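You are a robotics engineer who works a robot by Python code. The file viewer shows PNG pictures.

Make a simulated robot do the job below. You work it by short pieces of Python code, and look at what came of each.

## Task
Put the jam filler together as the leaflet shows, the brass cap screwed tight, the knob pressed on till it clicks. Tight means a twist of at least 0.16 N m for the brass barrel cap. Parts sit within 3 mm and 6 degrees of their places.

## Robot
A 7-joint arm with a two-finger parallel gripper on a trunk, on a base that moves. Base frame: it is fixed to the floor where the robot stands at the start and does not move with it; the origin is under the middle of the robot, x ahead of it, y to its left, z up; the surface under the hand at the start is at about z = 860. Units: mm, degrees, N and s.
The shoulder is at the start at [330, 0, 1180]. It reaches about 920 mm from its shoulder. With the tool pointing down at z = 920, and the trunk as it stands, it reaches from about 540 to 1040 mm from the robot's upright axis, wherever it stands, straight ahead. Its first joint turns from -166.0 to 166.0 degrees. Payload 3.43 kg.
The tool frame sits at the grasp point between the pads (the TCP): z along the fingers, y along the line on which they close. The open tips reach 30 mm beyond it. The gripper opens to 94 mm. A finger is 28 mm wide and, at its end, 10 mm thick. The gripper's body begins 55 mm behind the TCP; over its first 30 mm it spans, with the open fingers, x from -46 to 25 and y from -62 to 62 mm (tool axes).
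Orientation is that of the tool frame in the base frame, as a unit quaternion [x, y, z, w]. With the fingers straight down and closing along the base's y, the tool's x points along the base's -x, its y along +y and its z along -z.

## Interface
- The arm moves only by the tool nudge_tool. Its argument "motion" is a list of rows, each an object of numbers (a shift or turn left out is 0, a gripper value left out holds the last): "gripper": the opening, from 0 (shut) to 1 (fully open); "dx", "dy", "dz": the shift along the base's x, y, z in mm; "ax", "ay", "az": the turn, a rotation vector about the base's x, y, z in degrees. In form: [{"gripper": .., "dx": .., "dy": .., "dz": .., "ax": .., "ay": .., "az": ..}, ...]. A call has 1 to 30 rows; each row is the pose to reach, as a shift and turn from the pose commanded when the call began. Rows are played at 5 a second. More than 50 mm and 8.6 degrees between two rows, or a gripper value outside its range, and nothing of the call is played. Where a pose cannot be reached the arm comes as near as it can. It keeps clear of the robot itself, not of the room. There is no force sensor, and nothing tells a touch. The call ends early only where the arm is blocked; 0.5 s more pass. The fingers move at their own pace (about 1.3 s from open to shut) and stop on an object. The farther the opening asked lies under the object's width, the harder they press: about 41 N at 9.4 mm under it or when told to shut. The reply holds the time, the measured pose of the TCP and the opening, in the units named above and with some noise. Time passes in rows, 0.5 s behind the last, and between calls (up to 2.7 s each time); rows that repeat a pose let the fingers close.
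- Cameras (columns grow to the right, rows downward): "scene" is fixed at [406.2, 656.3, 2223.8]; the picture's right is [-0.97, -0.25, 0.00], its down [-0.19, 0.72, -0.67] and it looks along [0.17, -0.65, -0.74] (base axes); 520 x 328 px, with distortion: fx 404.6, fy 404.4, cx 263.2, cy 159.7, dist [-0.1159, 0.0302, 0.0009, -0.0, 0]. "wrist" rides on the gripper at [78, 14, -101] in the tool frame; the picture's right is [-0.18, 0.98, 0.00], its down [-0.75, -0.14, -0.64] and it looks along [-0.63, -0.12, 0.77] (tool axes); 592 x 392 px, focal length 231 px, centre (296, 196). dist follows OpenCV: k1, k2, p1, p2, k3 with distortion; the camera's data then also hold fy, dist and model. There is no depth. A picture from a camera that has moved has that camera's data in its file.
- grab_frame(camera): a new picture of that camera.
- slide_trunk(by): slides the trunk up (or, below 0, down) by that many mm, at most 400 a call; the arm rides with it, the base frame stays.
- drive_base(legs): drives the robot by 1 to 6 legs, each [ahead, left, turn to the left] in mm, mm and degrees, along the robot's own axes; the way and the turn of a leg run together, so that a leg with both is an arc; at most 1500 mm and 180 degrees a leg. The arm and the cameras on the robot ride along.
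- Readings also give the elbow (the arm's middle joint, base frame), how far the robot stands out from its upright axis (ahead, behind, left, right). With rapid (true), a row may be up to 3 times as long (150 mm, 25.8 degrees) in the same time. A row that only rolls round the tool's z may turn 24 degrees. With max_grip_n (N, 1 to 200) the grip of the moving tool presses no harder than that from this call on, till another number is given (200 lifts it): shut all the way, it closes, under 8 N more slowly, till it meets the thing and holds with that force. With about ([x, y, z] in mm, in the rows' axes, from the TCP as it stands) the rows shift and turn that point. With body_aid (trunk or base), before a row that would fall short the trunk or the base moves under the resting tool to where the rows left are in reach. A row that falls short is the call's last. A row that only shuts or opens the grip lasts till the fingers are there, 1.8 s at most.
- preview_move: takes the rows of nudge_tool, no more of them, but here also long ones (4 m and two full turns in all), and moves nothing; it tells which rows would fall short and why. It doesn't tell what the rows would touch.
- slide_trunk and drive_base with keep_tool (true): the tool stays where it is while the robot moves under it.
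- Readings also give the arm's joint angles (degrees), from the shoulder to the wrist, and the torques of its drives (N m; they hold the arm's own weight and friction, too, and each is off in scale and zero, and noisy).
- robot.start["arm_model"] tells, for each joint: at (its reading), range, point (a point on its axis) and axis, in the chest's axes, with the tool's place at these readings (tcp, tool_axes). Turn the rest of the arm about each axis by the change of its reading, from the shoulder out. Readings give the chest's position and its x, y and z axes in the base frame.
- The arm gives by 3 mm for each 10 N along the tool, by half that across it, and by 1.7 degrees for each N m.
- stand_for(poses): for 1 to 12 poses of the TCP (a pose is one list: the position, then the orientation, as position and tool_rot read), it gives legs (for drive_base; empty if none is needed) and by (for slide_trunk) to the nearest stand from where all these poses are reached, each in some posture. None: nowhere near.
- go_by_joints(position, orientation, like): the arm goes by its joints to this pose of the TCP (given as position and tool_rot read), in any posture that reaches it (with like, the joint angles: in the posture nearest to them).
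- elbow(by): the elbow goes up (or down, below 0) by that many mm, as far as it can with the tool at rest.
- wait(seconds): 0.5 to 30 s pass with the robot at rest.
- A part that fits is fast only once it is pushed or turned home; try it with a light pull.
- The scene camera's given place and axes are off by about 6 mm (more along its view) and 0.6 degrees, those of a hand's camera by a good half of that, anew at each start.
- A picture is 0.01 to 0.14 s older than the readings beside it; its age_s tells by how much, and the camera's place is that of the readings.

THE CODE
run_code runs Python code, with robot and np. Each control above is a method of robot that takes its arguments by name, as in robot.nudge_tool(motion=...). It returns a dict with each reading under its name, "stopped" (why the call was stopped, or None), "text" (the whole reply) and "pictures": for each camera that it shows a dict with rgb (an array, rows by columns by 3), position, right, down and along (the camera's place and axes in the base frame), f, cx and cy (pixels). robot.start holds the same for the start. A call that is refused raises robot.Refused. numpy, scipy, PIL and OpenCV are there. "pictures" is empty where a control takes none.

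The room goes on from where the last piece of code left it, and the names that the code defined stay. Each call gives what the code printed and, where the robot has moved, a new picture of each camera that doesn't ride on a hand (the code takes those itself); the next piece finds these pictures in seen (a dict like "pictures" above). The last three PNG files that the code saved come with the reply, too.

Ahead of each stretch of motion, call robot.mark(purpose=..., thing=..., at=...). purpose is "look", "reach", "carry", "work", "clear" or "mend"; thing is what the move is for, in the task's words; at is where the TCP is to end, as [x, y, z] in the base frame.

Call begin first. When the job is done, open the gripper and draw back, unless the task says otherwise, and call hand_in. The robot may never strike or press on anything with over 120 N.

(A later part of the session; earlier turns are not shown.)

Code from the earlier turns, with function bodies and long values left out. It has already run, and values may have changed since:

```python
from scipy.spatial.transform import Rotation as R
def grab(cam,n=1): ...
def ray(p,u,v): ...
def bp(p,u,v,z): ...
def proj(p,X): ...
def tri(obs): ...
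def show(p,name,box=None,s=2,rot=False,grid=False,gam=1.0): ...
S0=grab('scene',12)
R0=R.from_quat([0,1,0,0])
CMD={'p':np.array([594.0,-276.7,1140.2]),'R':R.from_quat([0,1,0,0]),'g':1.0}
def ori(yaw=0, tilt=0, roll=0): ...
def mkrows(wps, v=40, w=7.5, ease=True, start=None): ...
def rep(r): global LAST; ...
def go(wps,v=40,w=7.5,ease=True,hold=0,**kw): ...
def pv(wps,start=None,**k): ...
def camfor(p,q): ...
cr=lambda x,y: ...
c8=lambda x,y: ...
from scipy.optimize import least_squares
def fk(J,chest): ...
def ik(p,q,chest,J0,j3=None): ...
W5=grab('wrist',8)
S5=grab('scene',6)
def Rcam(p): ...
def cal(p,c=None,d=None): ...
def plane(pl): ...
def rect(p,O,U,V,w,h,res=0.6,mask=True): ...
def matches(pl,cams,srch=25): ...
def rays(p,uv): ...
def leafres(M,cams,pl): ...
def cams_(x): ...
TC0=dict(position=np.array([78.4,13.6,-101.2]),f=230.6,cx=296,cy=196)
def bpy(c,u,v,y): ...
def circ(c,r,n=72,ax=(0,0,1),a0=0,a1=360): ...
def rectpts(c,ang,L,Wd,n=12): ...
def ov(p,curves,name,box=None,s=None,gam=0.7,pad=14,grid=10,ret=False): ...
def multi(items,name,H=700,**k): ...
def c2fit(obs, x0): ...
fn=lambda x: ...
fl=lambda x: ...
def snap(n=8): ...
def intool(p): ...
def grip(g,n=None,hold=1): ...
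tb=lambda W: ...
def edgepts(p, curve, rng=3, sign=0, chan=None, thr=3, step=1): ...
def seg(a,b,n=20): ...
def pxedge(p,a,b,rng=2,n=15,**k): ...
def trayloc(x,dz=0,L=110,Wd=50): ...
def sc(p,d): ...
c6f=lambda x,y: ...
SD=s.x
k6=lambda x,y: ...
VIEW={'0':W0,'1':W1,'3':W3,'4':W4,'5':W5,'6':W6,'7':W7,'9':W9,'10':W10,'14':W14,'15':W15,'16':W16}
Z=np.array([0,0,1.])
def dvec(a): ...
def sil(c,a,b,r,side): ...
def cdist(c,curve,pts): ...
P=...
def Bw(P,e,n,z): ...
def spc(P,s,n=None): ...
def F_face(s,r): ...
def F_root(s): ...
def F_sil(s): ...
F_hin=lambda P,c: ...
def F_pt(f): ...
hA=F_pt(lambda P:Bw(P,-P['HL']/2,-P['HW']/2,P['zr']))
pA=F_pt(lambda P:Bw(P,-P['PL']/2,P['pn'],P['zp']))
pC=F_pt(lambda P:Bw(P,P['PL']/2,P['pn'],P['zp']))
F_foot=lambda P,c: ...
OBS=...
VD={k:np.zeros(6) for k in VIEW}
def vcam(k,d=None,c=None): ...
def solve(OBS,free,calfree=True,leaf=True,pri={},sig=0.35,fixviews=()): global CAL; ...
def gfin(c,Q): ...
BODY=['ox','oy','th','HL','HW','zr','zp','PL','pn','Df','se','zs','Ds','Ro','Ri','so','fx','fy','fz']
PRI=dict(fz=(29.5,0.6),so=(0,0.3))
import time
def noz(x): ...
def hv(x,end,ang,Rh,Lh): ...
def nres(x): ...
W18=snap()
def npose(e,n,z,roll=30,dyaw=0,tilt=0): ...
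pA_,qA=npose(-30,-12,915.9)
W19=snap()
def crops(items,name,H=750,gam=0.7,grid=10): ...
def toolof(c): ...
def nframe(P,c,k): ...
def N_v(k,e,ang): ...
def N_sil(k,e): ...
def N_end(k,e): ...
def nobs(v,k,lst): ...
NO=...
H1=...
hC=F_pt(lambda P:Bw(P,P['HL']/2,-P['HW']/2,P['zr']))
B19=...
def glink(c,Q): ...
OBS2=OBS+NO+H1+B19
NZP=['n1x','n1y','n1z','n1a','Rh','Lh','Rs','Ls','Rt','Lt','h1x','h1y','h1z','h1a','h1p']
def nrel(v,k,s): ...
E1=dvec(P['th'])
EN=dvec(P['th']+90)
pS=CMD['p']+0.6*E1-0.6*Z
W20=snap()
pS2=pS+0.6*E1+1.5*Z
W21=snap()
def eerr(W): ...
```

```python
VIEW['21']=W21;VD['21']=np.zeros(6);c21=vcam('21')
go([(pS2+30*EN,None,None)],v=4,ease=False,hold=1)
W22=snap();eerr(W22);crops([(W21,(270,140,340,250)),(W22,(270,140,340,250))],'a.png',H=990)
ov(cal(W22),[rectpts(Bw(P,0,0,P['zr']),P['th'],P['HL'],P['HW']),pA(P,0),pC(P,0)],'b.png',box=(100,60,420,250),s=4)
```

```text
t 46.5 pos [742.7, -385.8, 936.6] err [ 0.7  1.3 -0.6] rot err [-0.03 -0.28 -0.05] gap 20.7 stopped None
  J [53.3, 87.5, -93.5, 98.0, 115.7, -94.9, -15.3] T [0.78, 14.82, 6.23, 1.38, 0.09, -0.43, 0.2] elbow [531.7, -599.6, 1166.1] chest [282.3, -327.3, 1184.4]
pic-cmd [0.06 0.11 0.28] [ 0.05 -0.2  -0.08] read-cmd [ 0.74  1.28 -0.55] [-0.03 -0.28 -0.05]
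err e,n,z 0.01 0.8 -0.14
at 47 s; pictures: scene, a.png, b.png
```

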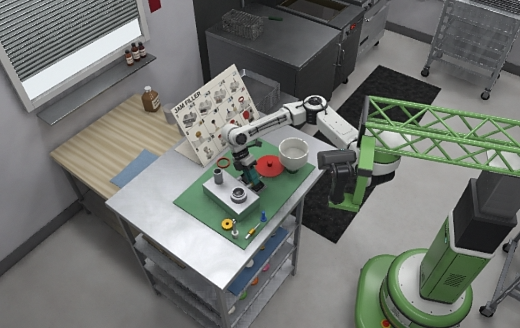

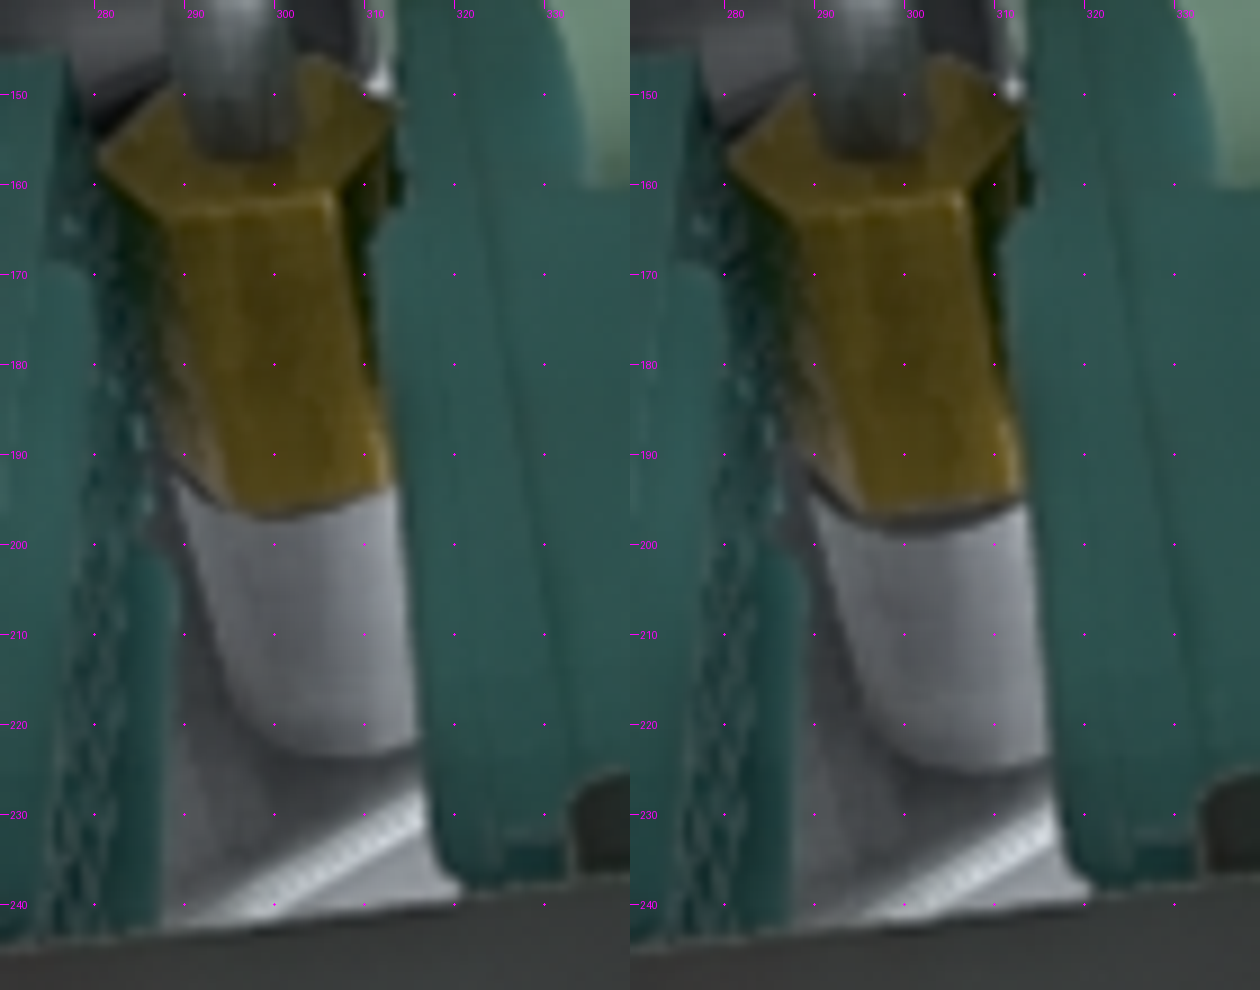

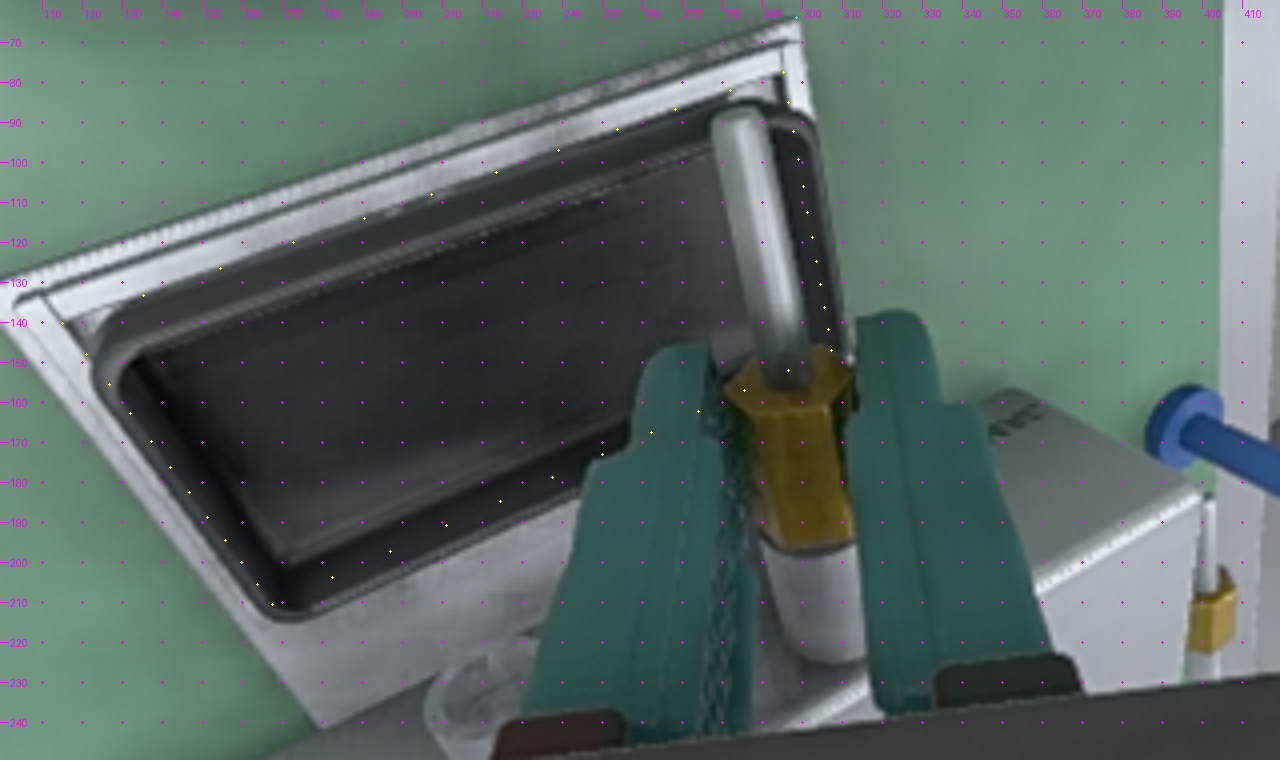

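```python
go([(pS2+40*EN,None,None)],v=5,ease=False,hold=1)
W23=snap();eerr(W23)
go([(pS2+33.5*EN,None,None)],v=7,ease=False)
robot.mark(purpose="clear",thing="nozzle",at=(pS2+33.5*EN-55*qA.apply(Z)).round(1).tolist())
grip(0.36)
W24=snap();eerr(W24);crops([(W23,(270,140,340,250)),(W24,(270,140,340,250))],'a.png',H=990)
```

```text
t 47.4 pos [744.3, -385.0, 937.7] err [-2.5 -6.7  0.5] rot err [-0.6   0.32  0.12] gap 20.7 stopped None
  J [52.1, 88.2, -94.1, 97.1, 116.4, -95.1, -15.4] T [-6.87, 14.45, 8.72, 1.02, 0.61, 3.97, 0.19] elbow [537.7, -601.0, 1170.1] chest [280.3, -328.2, 1184.6]
pic-cmd [-3.58 -7.63  0.9 ] [-0.63  0.31  0.33] read-cmd [-2.53 -6.66  0.55] [-0.6   0.32  0.12]
err e,n,z 0.81 -7.73 0.72
t 48.0 pos [743.9, -385.1, 937.3] err [ 0.2 -1.1  0.1] rot err [-0.27  0.13 -0.04] gap 20.7 stopped None
  J [52.8, 88.1, -94.0, 97.6, 116.2, -94.7, -15.3] T [-0.8, 14.67, 7.29, 1.15, 0.14, 0.7, 0.15] elbow [537.0, -598.6, 1169.3] chest [282.7, -328.1, 1184.7]
t 49.0 pos [744.8, -385.7, 936.4] err [ 1.1 -1.7 -0.8] rot err [-0.22  0.06 -0.16] gap 33.7 stopped None
  J [52.8, 88.0, -94.0, 97.7, 116.2, -94.6, -15.3] T [0.56, 14.92, 6.68, 0.04, -0.34, -0.12, 0.19] elbow [536.8, -597.3, 1169.1] chest [282.6, -328.4, 1184.7]
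pic-cmd [-2.49 -1.31 -0.17] [-0.23  0.05 -0.06] read-cmd [ 1.13 -1.68 -0.75] [-0.22  0.06 -0.16]
err e,n,z 0.14 -1.63 -0.46
at 49 s; pictures: scene, a.png
```

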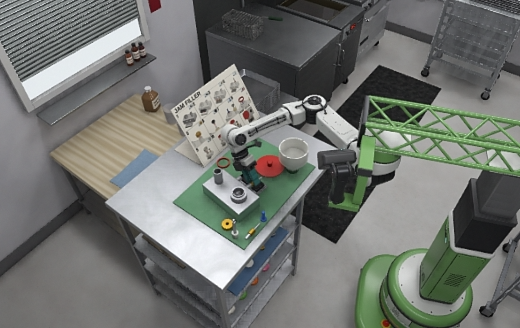

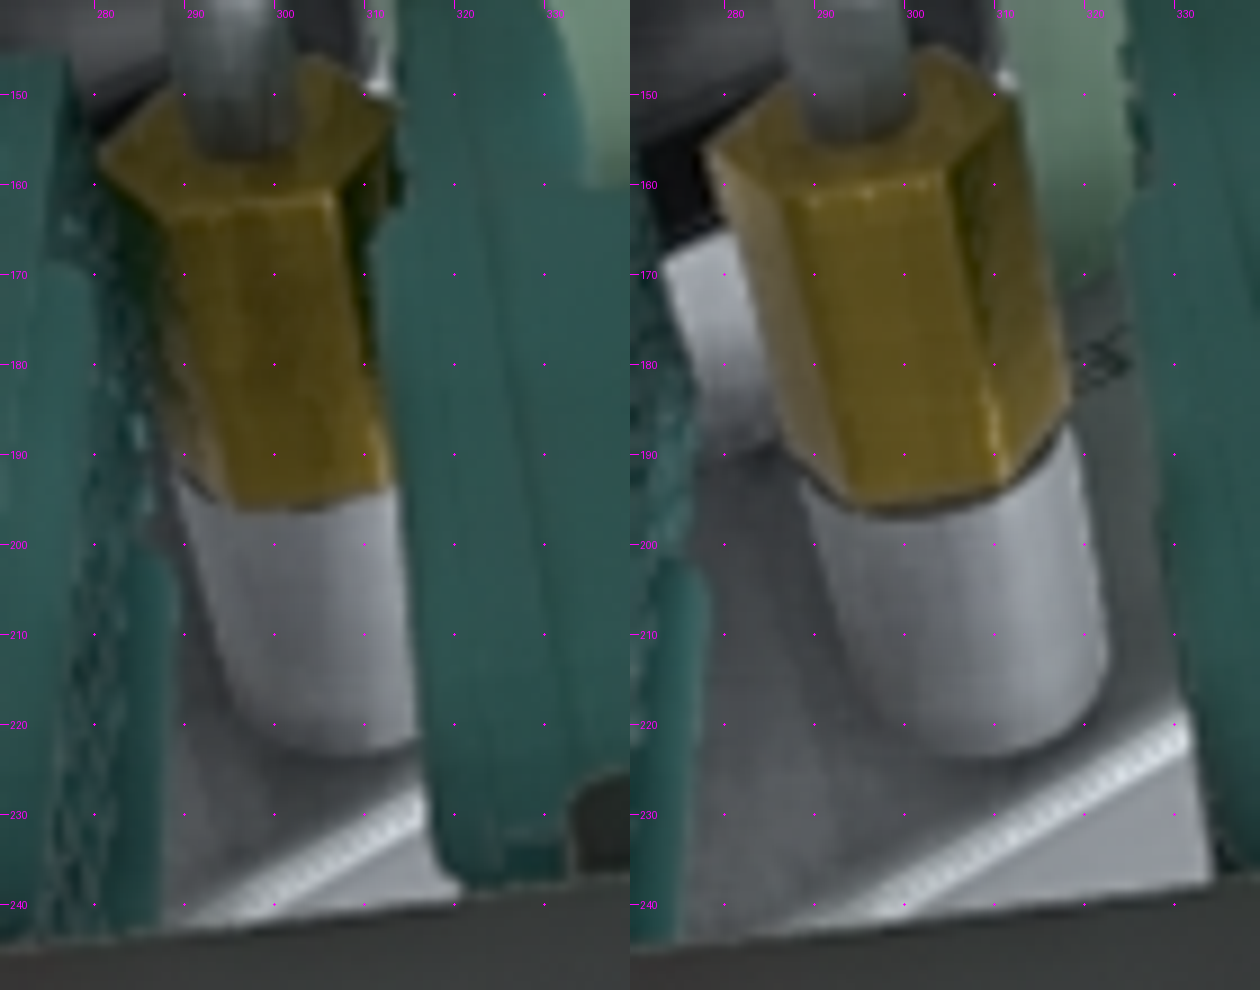

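```python
s5=sc(S5,SD);s0=sc(S0,SD)
crops([(s5,(215,205,250,245)),(W5,(525,155,592,235))],'a.png',H=880,grid=5)
print(tri([(vcam('5'),556,187.5),(s5,235.0,232.5)]))
```

```text
(array([ 737.03755991, -132.578224  ,  899.99055577]), [array([ 0.8, -0.9]), array([-0.3, -0.1])])
at 49 s; pictures: a.png
```

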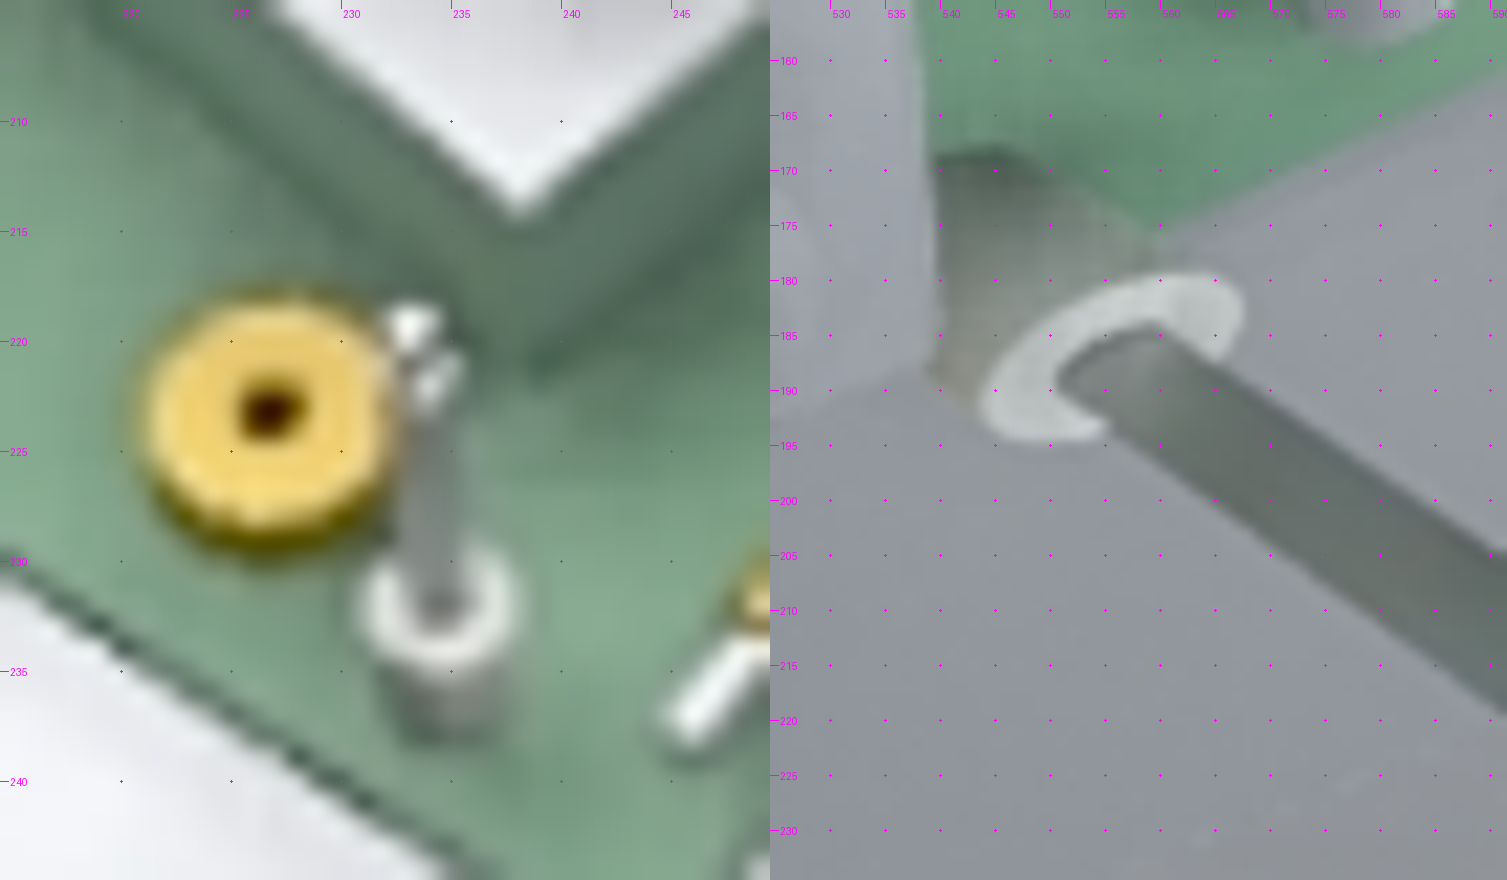

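```python
X,_=tri([(vcam('5'),555.6,187),(s5,234.4,232)]);print(X,_)
for z in (960,980,1000,1020): print(z,proj(s5,[X[0],X[1],z]).round(1))
print('valve top',tri([(vcam('0'),332.2,124),(vcam('19'),427.3,206.3),(vcam('16'),303.5,237.5)]))
print('cap',tri([(vcam('0'),371,176.7),(s5,226.7,223.2)]))
for W in (W22,W24): print([bp(intool(W),u,v,24).round(1) for u,v in [(283,87.3)]])
crops([(W23,(260,70,320,130)),(W24,(260,70,320,130))],'a.png',H=600)
```

```text
[ 738.26258503 -133.87448194  900.30424006] [array([-0.1,  0.1]), array([0.1, 0.1])]
960 [[233.5 223.4]]
980 [[233.1 220.3]]
1000 [[232.8 217.2]]
1020 [[232.4 214.1]]
valve top (array([ 653.23309821, -238.83155245,  921.83448984]), [array([-0.5, -0.4]), array([-0.5,  0.8]), array([0.5, 0.3])])
cap (array([ 783.43913957, -173.14265788,  887.09564245]), [array([-0. ,  0.1]), array([0. , 0.1])])
[array([47. ,  0.2, 24. ])]
[array([47. ,  0.2, 24. ])]
at 49 s; pictures: a.png
```

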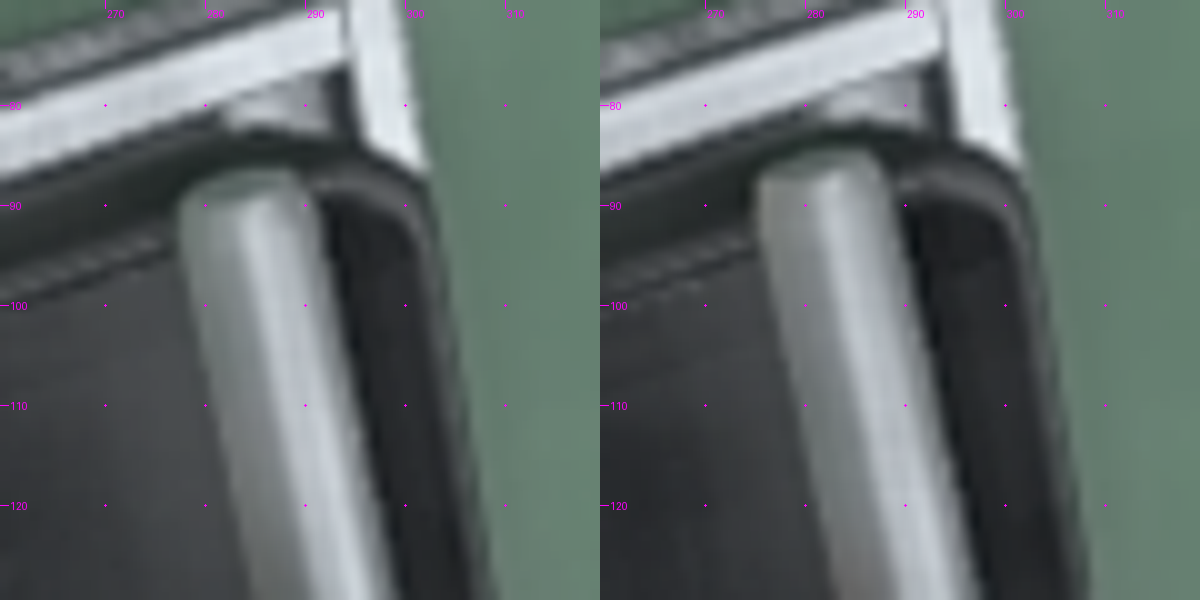

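```python
def ori2(yaw,roll,tilt): return R.from_euler('z',yaw,degrees=True)*R.from_euler('x',roll,degrees=True)*R.from_euler('y',-tilt,degrees=True)*R0
a2=dvec(68);q2=ori2(68,0,10);h2=np.array([680.9,-165.0,882])
NH2=np.array([-4.5,0,24.0])
g2=h2-q2.apply(NH2);print(g2)
up=CMD['p']-40*qA.apply(Z)
go([(up,None,None)],v=22)
robot.mark(purpose="reach",thing="second nozzle",at=g2.round(1).tolist())
go([((715,-350,1000),ori2(63,15,4),None),((675,-235,995),ori2(67,2,10),0.4),(g2-50*q2.apply(Z),q2,0.4)],v=40,w=6)
W25=snap();show(W25,'a.png',None,2.5);crops([(W25,(265,60,335,195))],'b.png',H=1080)
```

```text
[ 677.6786863  -172.9730312   904.85396927]
t 50.0 pos [760.5, -395.5, 971.4] err [-0.6 -1.7 -0.4] rot err [-0.22  0.06 -0.16] gap 33.7 stopped None
  J [51.4, 90.1, -90.8, 93.2, 118.5, -98.6, -16.8] T [1.17, 16.04, 6.28, -0.04, -0.3, -0.2, 0.19] elbow [543.5, -594.8, 1184.2] chest [282.6, -328.5, 1184.7]
t 52.8 pos [674.8, -183.1, 954.9] err [ 0.4 -2.1  0.8] rot err [ 0.04  0.21 -0.15] gap 37.8 stopped None
  J [42.2, 93.2, -97.6, 135.9, 82.3, -73.4, 27.0] T [0.34, 11.7, 5.71, -0.12, -1.43, 0.28, 0.15] elbow [583.2, -545.2, 1197.0] chest [282.0, -326.6, 1180.0]
pic-cmd [-0.59 -1.1   1.13] [ 0.05  0.16 -0.08] read-cmd [ 0.37 -2.08  0.81] [ 0.04  0.21 -0.15]
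at 53 s; pictures: scene, a.png, b.png
```

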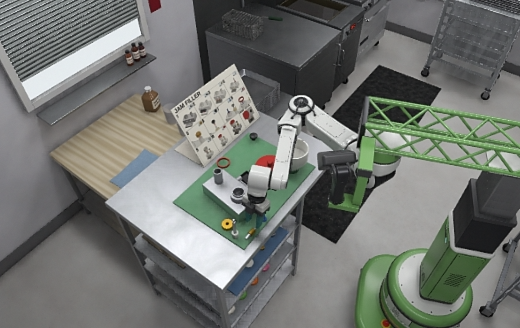

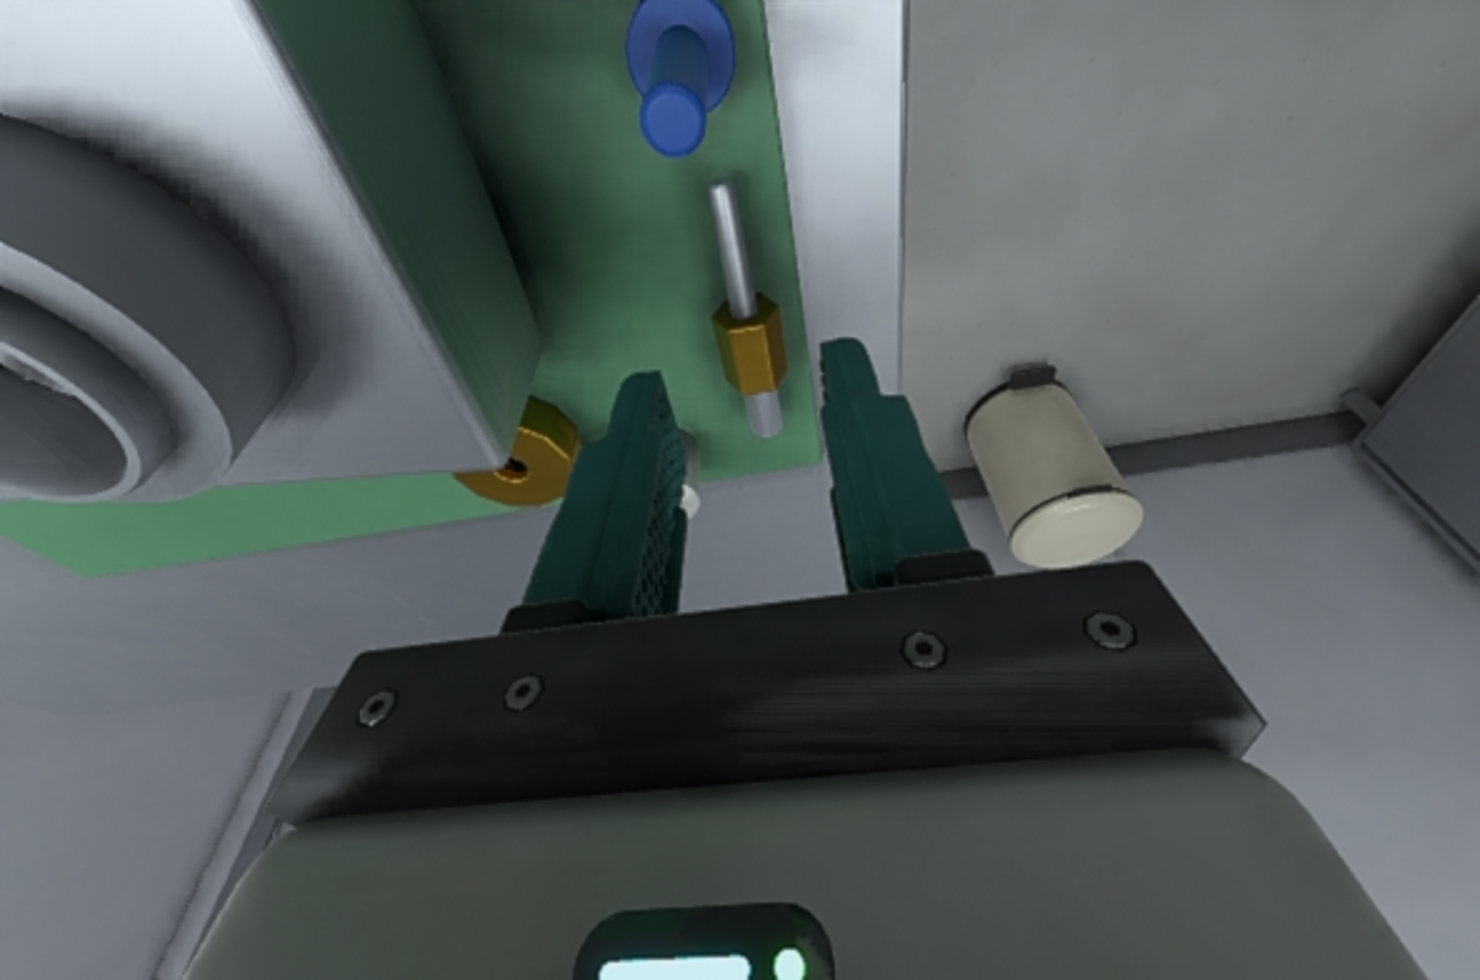

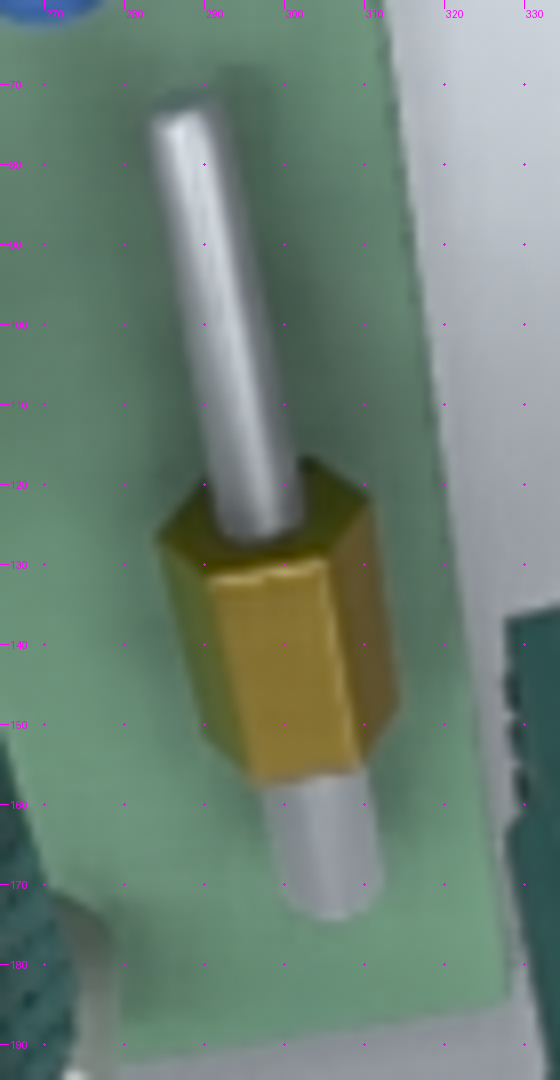

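```python
VIEW['25']=W25;VD['25']=np.zeros(6);c25=vcam('25');P.update(n2x=680.9,n2y=-165,n2a=68)
N2O=nobs('25','w2',[(-1,120,290.2,131.3),(-1,60,305.2,129),(1,120,295.8,157.8),(1,60,309.7,155.5),(-1,180,283.7,126.8),(-1,0,311,121.7),(1,0,314.5,147.7),(1,180,289.7,152)])
N2O+=[('25',N_sil('w2',1),[(297.2,160),(299.3,169),(310.6,158),(312.2,167)]),('25',N_end('w2',1),[(306,174.7)]),('25',N_sil('w2',-1),[(283,77),(290.8,120),(292.5,75),(302,120)])]
def qfit(obs,free,cams=None):
    def f(x):
        Q=dict(P);Q.update(zip(free,x));return np.concatenate([cdist(vcam(o[0]),o[1](Q,vcam(o[0])),o[2]) for o in obs])
    s=least_squares(f,[P[k] for k in free],loss='soft_l1',f_scale=0.5);P.update(zip(free,map(float,s.x)));print({k:round(P[k],2) for k in free},'rms',np.sqrt(np.mean(s.fun**2)).round(2),'max',np.abs(s.fun).max().round(1))
qfit(N2O,['n2x','n2y','n2a'])
def inb(X): d=np.array(X)-Bw(P,0,0,0);return np.array([d@E1,d@EN,d[2]])
for W in (W18,W19,W20,W21,W22,W23,W24): print(inb(W['t']).round(2),inb(W['pc']).round(2))
a2=dvec(P['n2a']);q2=ori2(P['n2a'],0,10);g2=np.array([P['n2x'],P['n2y'],906.0])-9*a2+[0.1,0.8,0]
print(g2)
go([(g2,q2,0.38)],v=22)
W26=snap()
grip(0.0,35)
W27=snap()
crops([(W26,(265,80,340,225)),(W27,(265,80,340,225))],'a.png',H=1015,gam=0.8)
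```

```text
{'n2x': 680.76, 'n2y': -165.87, 'n2a': 67.37} rms 0.45 max 1.1
[-152.02   21.53  906.46] [-152.49   21.92  906.  ]
[-17.96 -16.37 935.71] [-18.59 -16.1  936.25]
[-16.47   2.04 937.27] [-17.99   3.9  935.65]
[-17.02  16.01 937.14] [-17.39  21.9  937.15]
[-17.38  14.7  937.01] [-17.39  13.9  937.15]
[-16.58  16.17 937.87] [-17.39  23.9  937.15]
[-17.26  15.76 936.69] [-17.39  17.4  937.15]
[ 677.3963382  -173.37515459  906.        ]
t 54.4 pos [677.2, -173.5, 904.4] err [-0.2 -0.1 -1.6] rot err [ 0.1   0.41 -0.02] gap 35.9 stopped None
  J [40.1, 87.8, -105.2, 132.9, 73.5, -71.6, 27.9] T [0.42, 12.55, 6.2, 1.86, -1.25, 0.23, 0.15] elbow [590.1, -537.8, 1164.4] chest [281.0, -328.6, 1189.2]
pic-cmd [-0.65 -1.27 -1.5 ] [0.04 0.4  0.08] read-cmd [-0.2  -0.12 -1.6 ] [ 0.1   0.41 -0.02]
t 55.6 pos [677.0, -173.7, 904.2] err [-0.4 -0.3 -1.8] rot err [ 0.1   0.41 -0.02] gap 20.7 stopped None
  J [40.2, 87.7, -105.2, 132.9, 73.5, -71.6, 27.9] T [0.75, 11.87, 5.69, 1.49, -1.4, 0.33, 0.17] elbow [590.1, -537.8, 1164.4] chest [280.9, -328.6, 1189.3]
pic-cmd [-0.83 -1.56 -1.84] [0.04 0.44 0.09] read-cmd [-0.4  -0.32 -1.8 ] [ 0.1   0.41 -0.02]
at 56 s; pictures: scene, a.png
```

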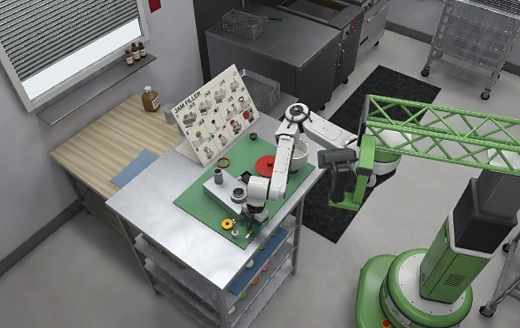

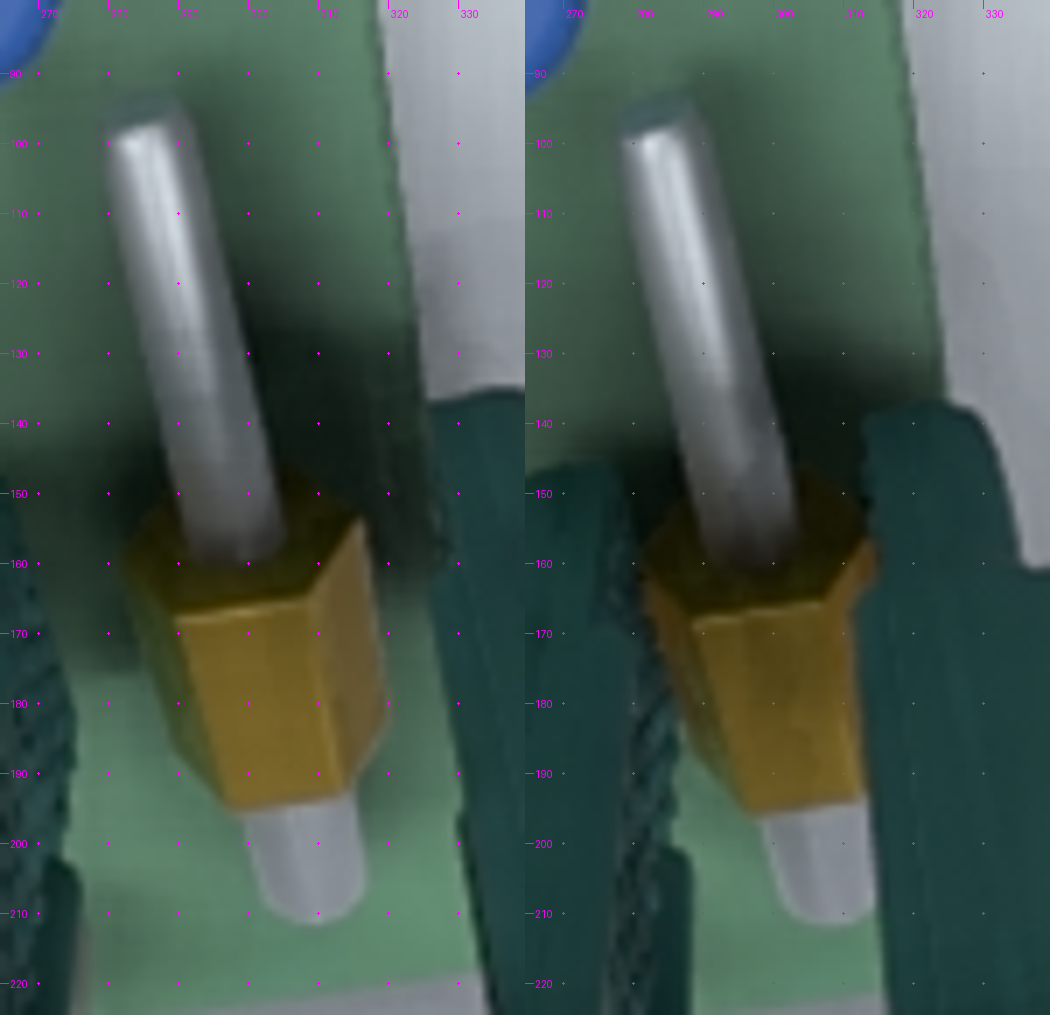

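```python
yawN=P['th']+90;qB=ori2(yawN,30,10)
homeB=Bw(P,41.6,11.3,935.8);pB_=homeB-33*EN
robot.mark(purpose="carry",thing="second nozzle",at=homeB.round(1).tolist())
wp=[(CMD['p']-55*q2.apply(Z),None,None),(Bw(P,-160,110,985),ori2(65,4,10),None),(Bw(P,-110,10,990),ori2(62,14,10),None),(Bw(P,10,-25,985),ori2(yawN,28,10),None),(pB_+[0,0,18]+3*E1,qB,None),(pB_,qB,None)]
r=pv(wp)
if 'every row' in r['text']:
    go(wp,v=36,w=6)
    W28=snap();eerr(W28);show(W28,'a.png',None,2.5);crops([(W28,(270,140,340,245))],'b.png',H=1050)
```

```text
12 every row is in reach
t 58.8 pos [776.2, -449.3, 936.1] err [ 0.1 -2.4  0.3] rot err [ 0.05  0.35 -0.16] gap 20.7 stopped None
  J [56.3, 85.4, -91.7, 86.3, 116.6, -94.2, -27.1] T [0.84, 16.82, 6.52, 1.12, -0.18, -0.12, 0.22] elbow [516.3, -614.7, 1156.9] chest [282.6, -326.5, 1188.2]
pic-cmd [ 0.42 -2.41  1.08] [ 0.02  0.28 -0.14] read-cmd [ 0.08 -2.39  0.3 ] [ 0.05  0.35 -0.16]
err e,n,z 1.39 -1.98 0.69
at 59 s; pictures: scene, a.png, b.png
```

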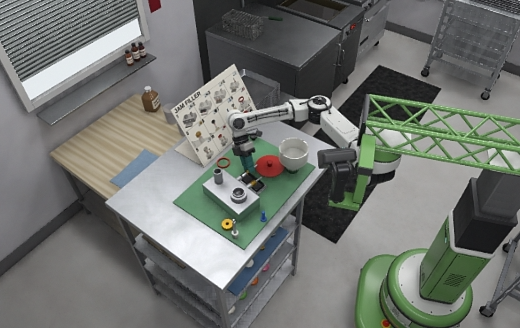

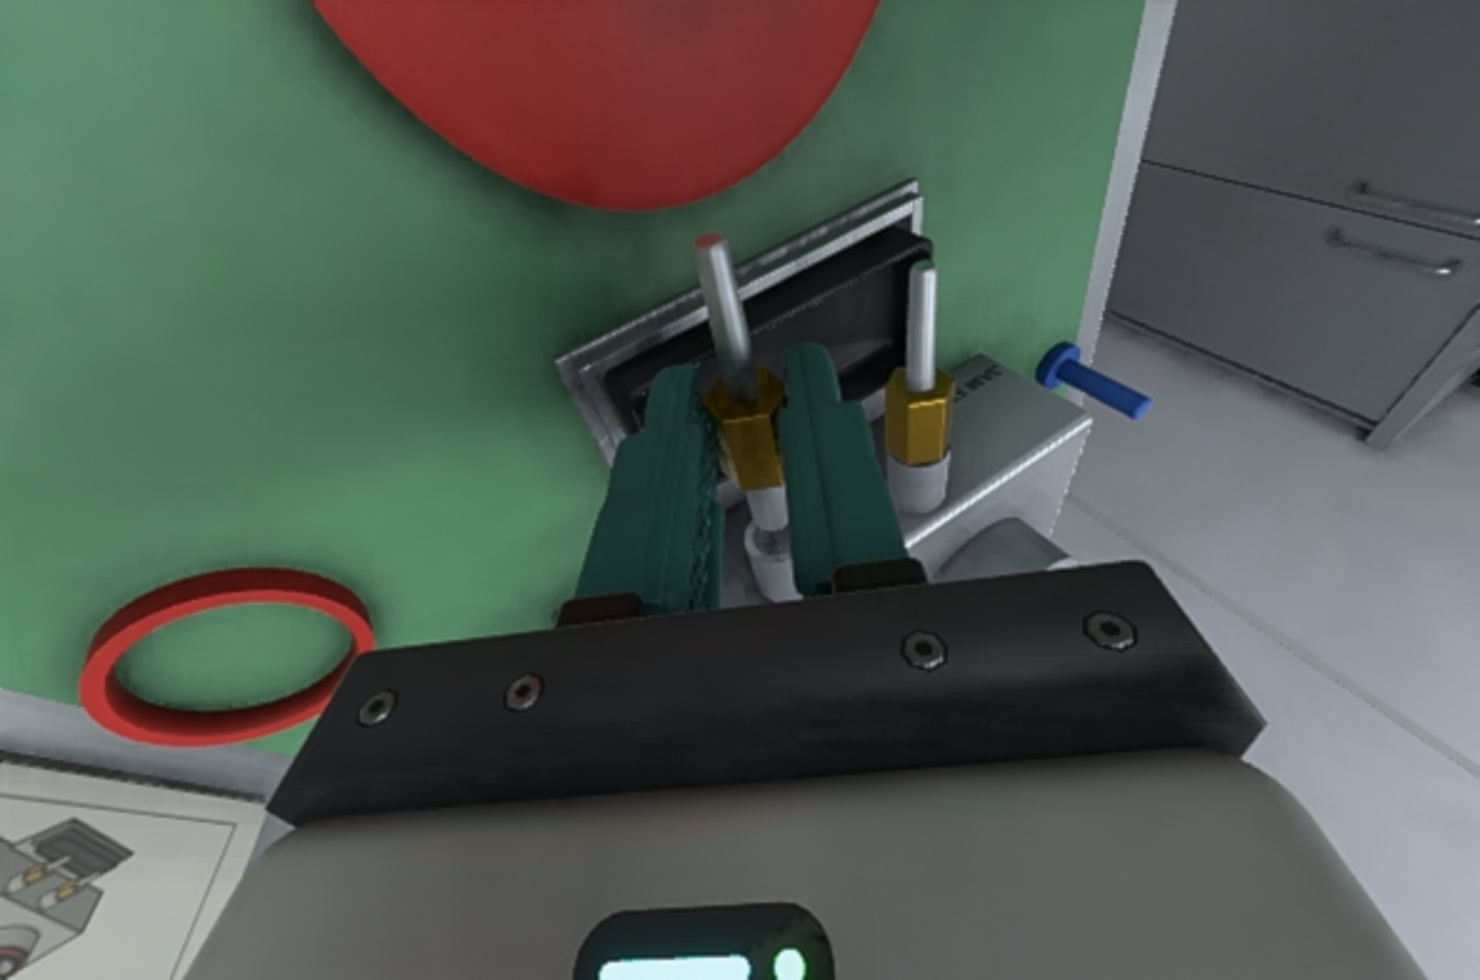

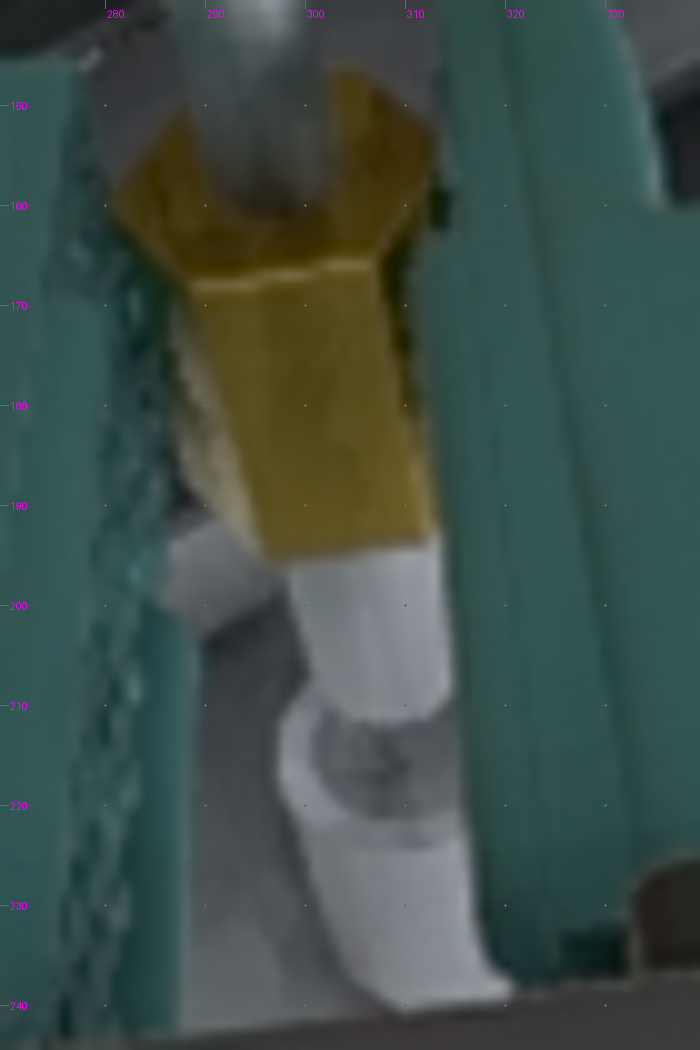

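```python
VIEW['28']=W28;VD['28']=np.zeros(6)
crops([(W28,(212,130,252,170)),(W28,(345,60,385,100))],'a.png',H=720)
crops([(W28,(288,195,328,243)),(W28,(345,165,390,213))],'b.png',H=770,gam=0.8)
ov(vcam('28'),[F_face(1,'Ro')(P,0),F_face(1,'Ri')(P,0),F_root(1)(P,0)],'c.png',box=(285,190,330,245),s=14)
```

```text
at 59 s; pictures: a.png, b.png, c.png
```

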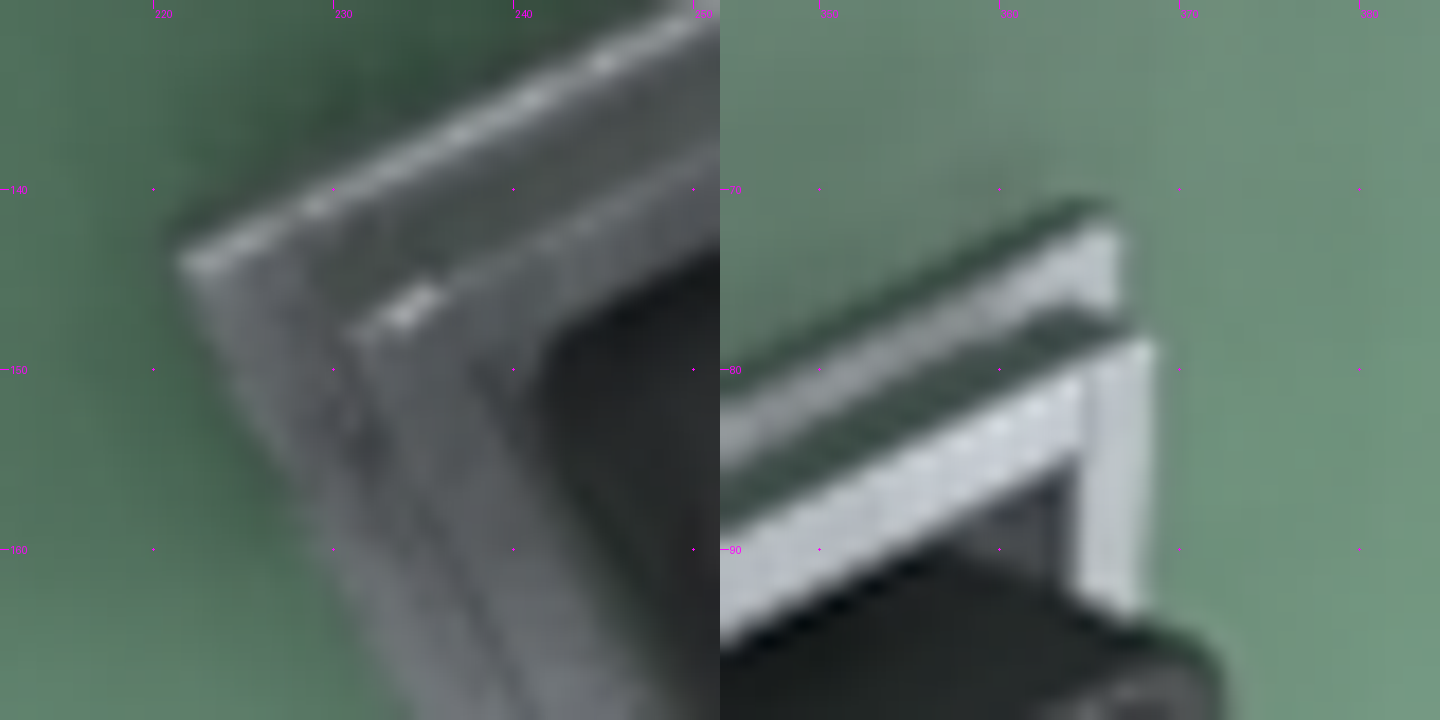

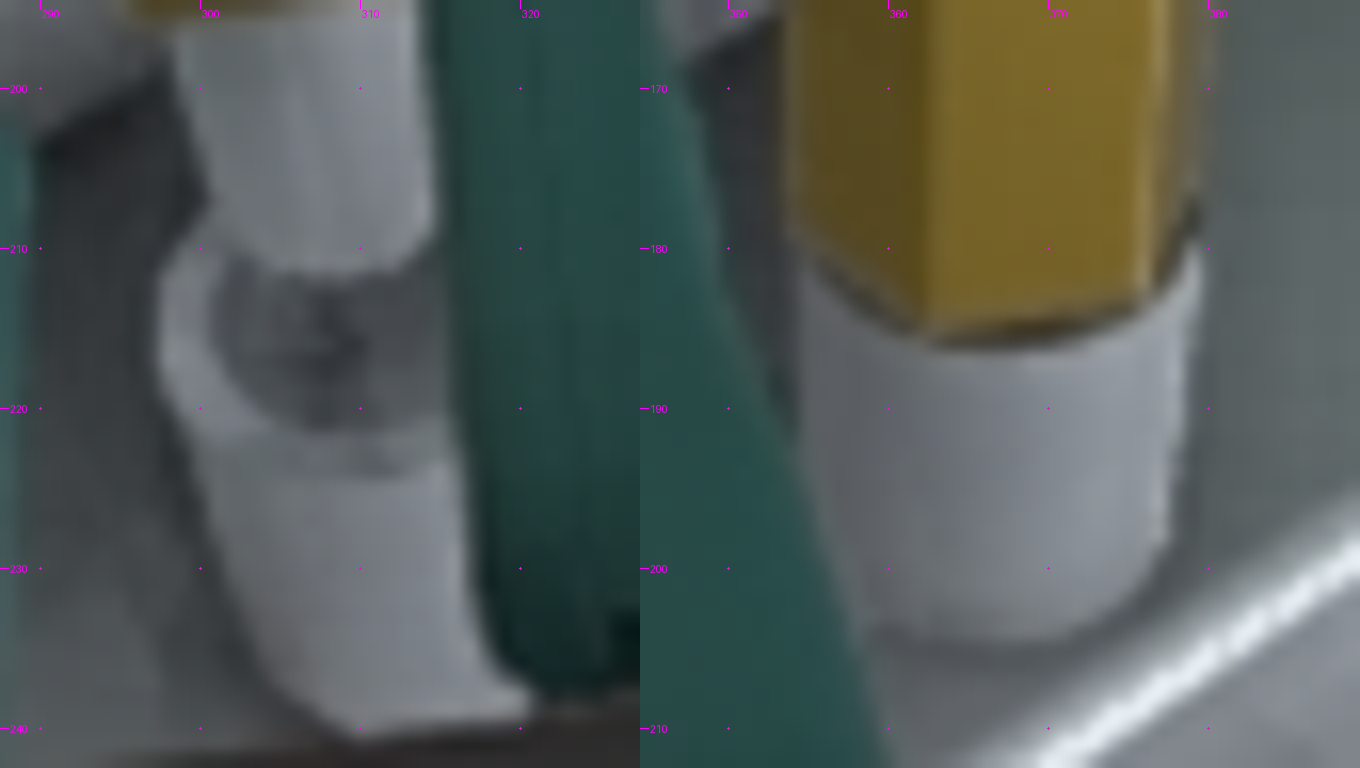

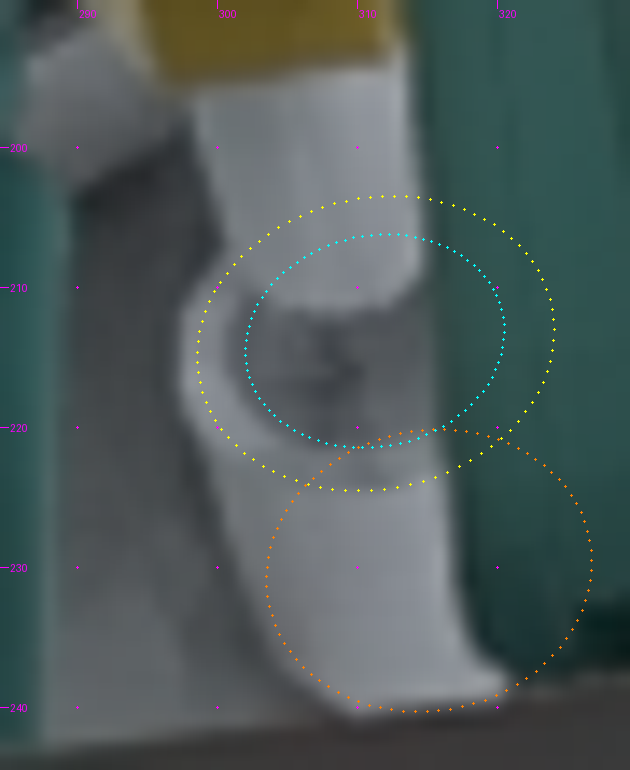

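```python
VIEW['26']=W26;VD['26']=np.zeros(6)
P.update(h2x=-5,h2y=0,h2z=24,h2a=0,h2p=10)
H2=nobs('28','h2',[(-1,120,288.5,167.8),(-1,60,307,165.3),(1,120,295.8,196),(1,60,312.3,193.7),(-1,180,280.3,160)])
H2+=[('28',N_sil('h2',1),[(298.6,199),(300.6,207),(313.8,197),(314.6,207)]),('28',N_end('h2',1),[(308,211.7)])]
B28=[('28',pA,[(366.7,71.7)]),('28',pC,[(221.2,143.8)]),('28',hA,[(364.7,84.7)]),
('28',F_face(1,'Ro'),[(297.2,215.5),(299.5,208.8),(311,224.5)]),('28',F_face(1,'Ri'),[(300.5,214.5),(303.5,219.8),(309,221.5)]),('28',F_sil(1),[(299,223),(303,235)]),
('28',F_face(-1,'Ro'),[(366,186.5),(358,184),(376,184.4)]),('28',F_root(-1),[(367,204.7),(375,202)]),('28',F_sil(-1),[(379.4,183),(377.7,197)])]
N2O2=nobs('26','w2',[(-1,120,289.3,167.8),(-1,60,308.3,164.8),(1,120,297,195.8),(1,60,313.7,193.2),(-1,0,316,153.3),(1,0,319.7,183),(1,180,289,187)])+[('26',N_end('w2',1),[(309,211.6)])]
def glink2(c,Q):
    t,q=toolof(vcam('26'));a=q.inv().apply(np.array([Q['n2x'],Q['n2y'],Q['n1z']])-t)
    return np.array([(Q['h2z']-a[2])/0.7,Q['h2a']/1.0,(abs(Q['h2p'])-10)/1.0])
qfit(H2,['h2x','h2y','h2z','h2a','h2p'])
GOBS=[gfin,glink,glink2];PRI=dict(fz=(30,1.5),so=(0,0.3))
OBS3=OBS2+N2O+N2O2+H2+B28
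NZP2=NZP+['n2x','n2y','n2a','h2x','h2y','h2z','h2a','h2p']
t0=time.time();solve(OBS3,BODY+NZP2,pri=PRI);print(time.time()-t0,[(k,VD[k].round(2)) for k in('17','19','25','26','28')])
nrel('19','h1',-1);nrel('28','h2',1)
```

```text
{'h2x': -7.0, 'h2y': -0.32, 'h2z': 27.75, 'h2a': 0.32, 'h2p': 7.83} rms 0.49 max 1.3
{'ox': (750.57, 0.33), 'oy': (-407.75, 0.28), 'th': (-29.19, 0.1), 'HL': (111.66, 0.31), 'HW': (51.99, 0.22), 'zr': (879.81, 0.62), 'zp': (872.92, 0.62), 'PL': (127.32, 0.31), 'pn': (-31.75, 0.17), 'Df': (59.82, 0.21), 'se': (30.12, 0.1), 'zs': (914.1, 0.56), 'Ds': (34.73, 0.17), 'Ro': (10.46, 0.05), 'Ri': (7.55, 0.07), 'so': (0.12, 0.13), 'fx': (13.97, 0.35), 'fy': (1.36, 0.38), 'fz': (30.03, 0.85), 'n1x': (628.83, 0.37), 'n1y': (-309.75, 0.63), 'n1z': (880.59, 0.9), 'n1a': (78.56, 0.2), 'Rh': (10.79, 0.11), 'Lh': (25.27, 0.23), 'Rs': (5.84, 0.09), 'Ls': (24.31, 0.34), 'Rt': (3.44, 0.17), 'Lt': (39.76, 0.34), 'h1x': (-5.06, 0.65), 'h1y': (0.03, 0.15), 'h1z': (25.41, 0.96), 'h1a': (0.01, 0.24), 'h1p': (-0.44, 0.67), 'n2x': (680.28, 0.81), 'n2y': (-165.53, 0.84), 'n2a': (67.3, 0.24), 'h2x': (-5.15, 0.87), 'h2y': (-0.01, 0.19), 'h2z': (25.41, 1.22), 'h2a': (0.52, 0.36), 'h2p': (9.53, 0.75)}
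CAL [-1.    0.31  2.49  0.48 -0.1  -0.04] [0.3  0.43 0.44 0.08 0.07 0.07]
VD {'4': [0.13, -0.03, 0.82, 0.03, -0.04, -0.01], '5': [-0.05, -0.48, 1.04, 0.02, 0.05, -0.05], '6': [0.94, 1.04, -0.78, -0.01, -0.0, -0.12], '9': [-0.56, -0.7, -0.44, -0.0, 0.03, -0.01]}
bad [(2, '6', [-0.2, 0.9]), (3, '9', [-0.1, 1.0]), (12, '16', [-1.4, 0.5]), (15, '6', [-1.0, -0.1]), (26, '16', [0.2, 0.5, -0.2, 1.6, 0.2]), (39, '6', [0.0, -1.0, 0.1, -0.1]), (66, '16', [-0.4, 1.3, -0.6, 1.1]), (96, '25', [-0.2, 1.0, -0.6, 1.0]), (110, '28', [-0.2, -0.1, -0.5, 1.7])]
76.0104820728302 [('17', array([ 0.18, -0.08,  0.04, -0.  , -0.01, -0.01])), ('19', array([-0.2 ,  0.07,  0.27,  0.02,  0.  ,  0.  ])), ('25', array([-0.56,  0.03, -0.3 , -0.01,  0.03,  0.01])), ('26', array([ 0.6 , -0.01,  0.28,  0.01, -0.02, -0.01])), ('28', array([-0.01,  0.38, -0.08, -0.01, -0.06,  0.05]))]
shank end - mouth (e,n,z) [-0.95 -9.15  0.15] axis [0.28 0.35]
shank end - mouth (e,n,z) [  0.72 -11.7    1.45] axis [0.76 0.04]
at 59 s; pictures: none, as the robot has not moved
```

```python
pS=CMD['p']-0.4*E1+0.3*Z
robot.mark(purpose="work",thing="second nozzle",at=(pS+33*EN).round(1).tolist())
go([(pS+3*EN,None,None),(pS+20*EN,None,None)],v=5,ease=False)
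W29=snap();eerr(W29);crops([(W28,(270,140,340,250)),(W29,(270,140,340,250))],'a.png',H=990)
```

```text
t 60.2 pos [786.1, -431.5, 937.0] err [ 0.6 -2.3  0.9] rot err [ 0.01  0.2  -0.18] gap 20.7 stopped None
  J [54.1, 85.0, -91.2, 85.4, 116.2, -93.8, -25.7] T [-0.16, 16.19, 6.69, 1.02, 0.22, -0.21, 0.13] elbow [529.9, -605.3, 1158.5] chest [282.7, -326.6, 1188.2]
pic-cmd [ 0.22 -2.75  0.49] [-0.16  0.21 -0.2 ] read-cmd [ 0.58 -2.25  0.9 ] [ 0.01  0.2  -0.18]
err e,n,z 1.57 -1.99 0.69
at 60 s; pictures: scene, a.png
```

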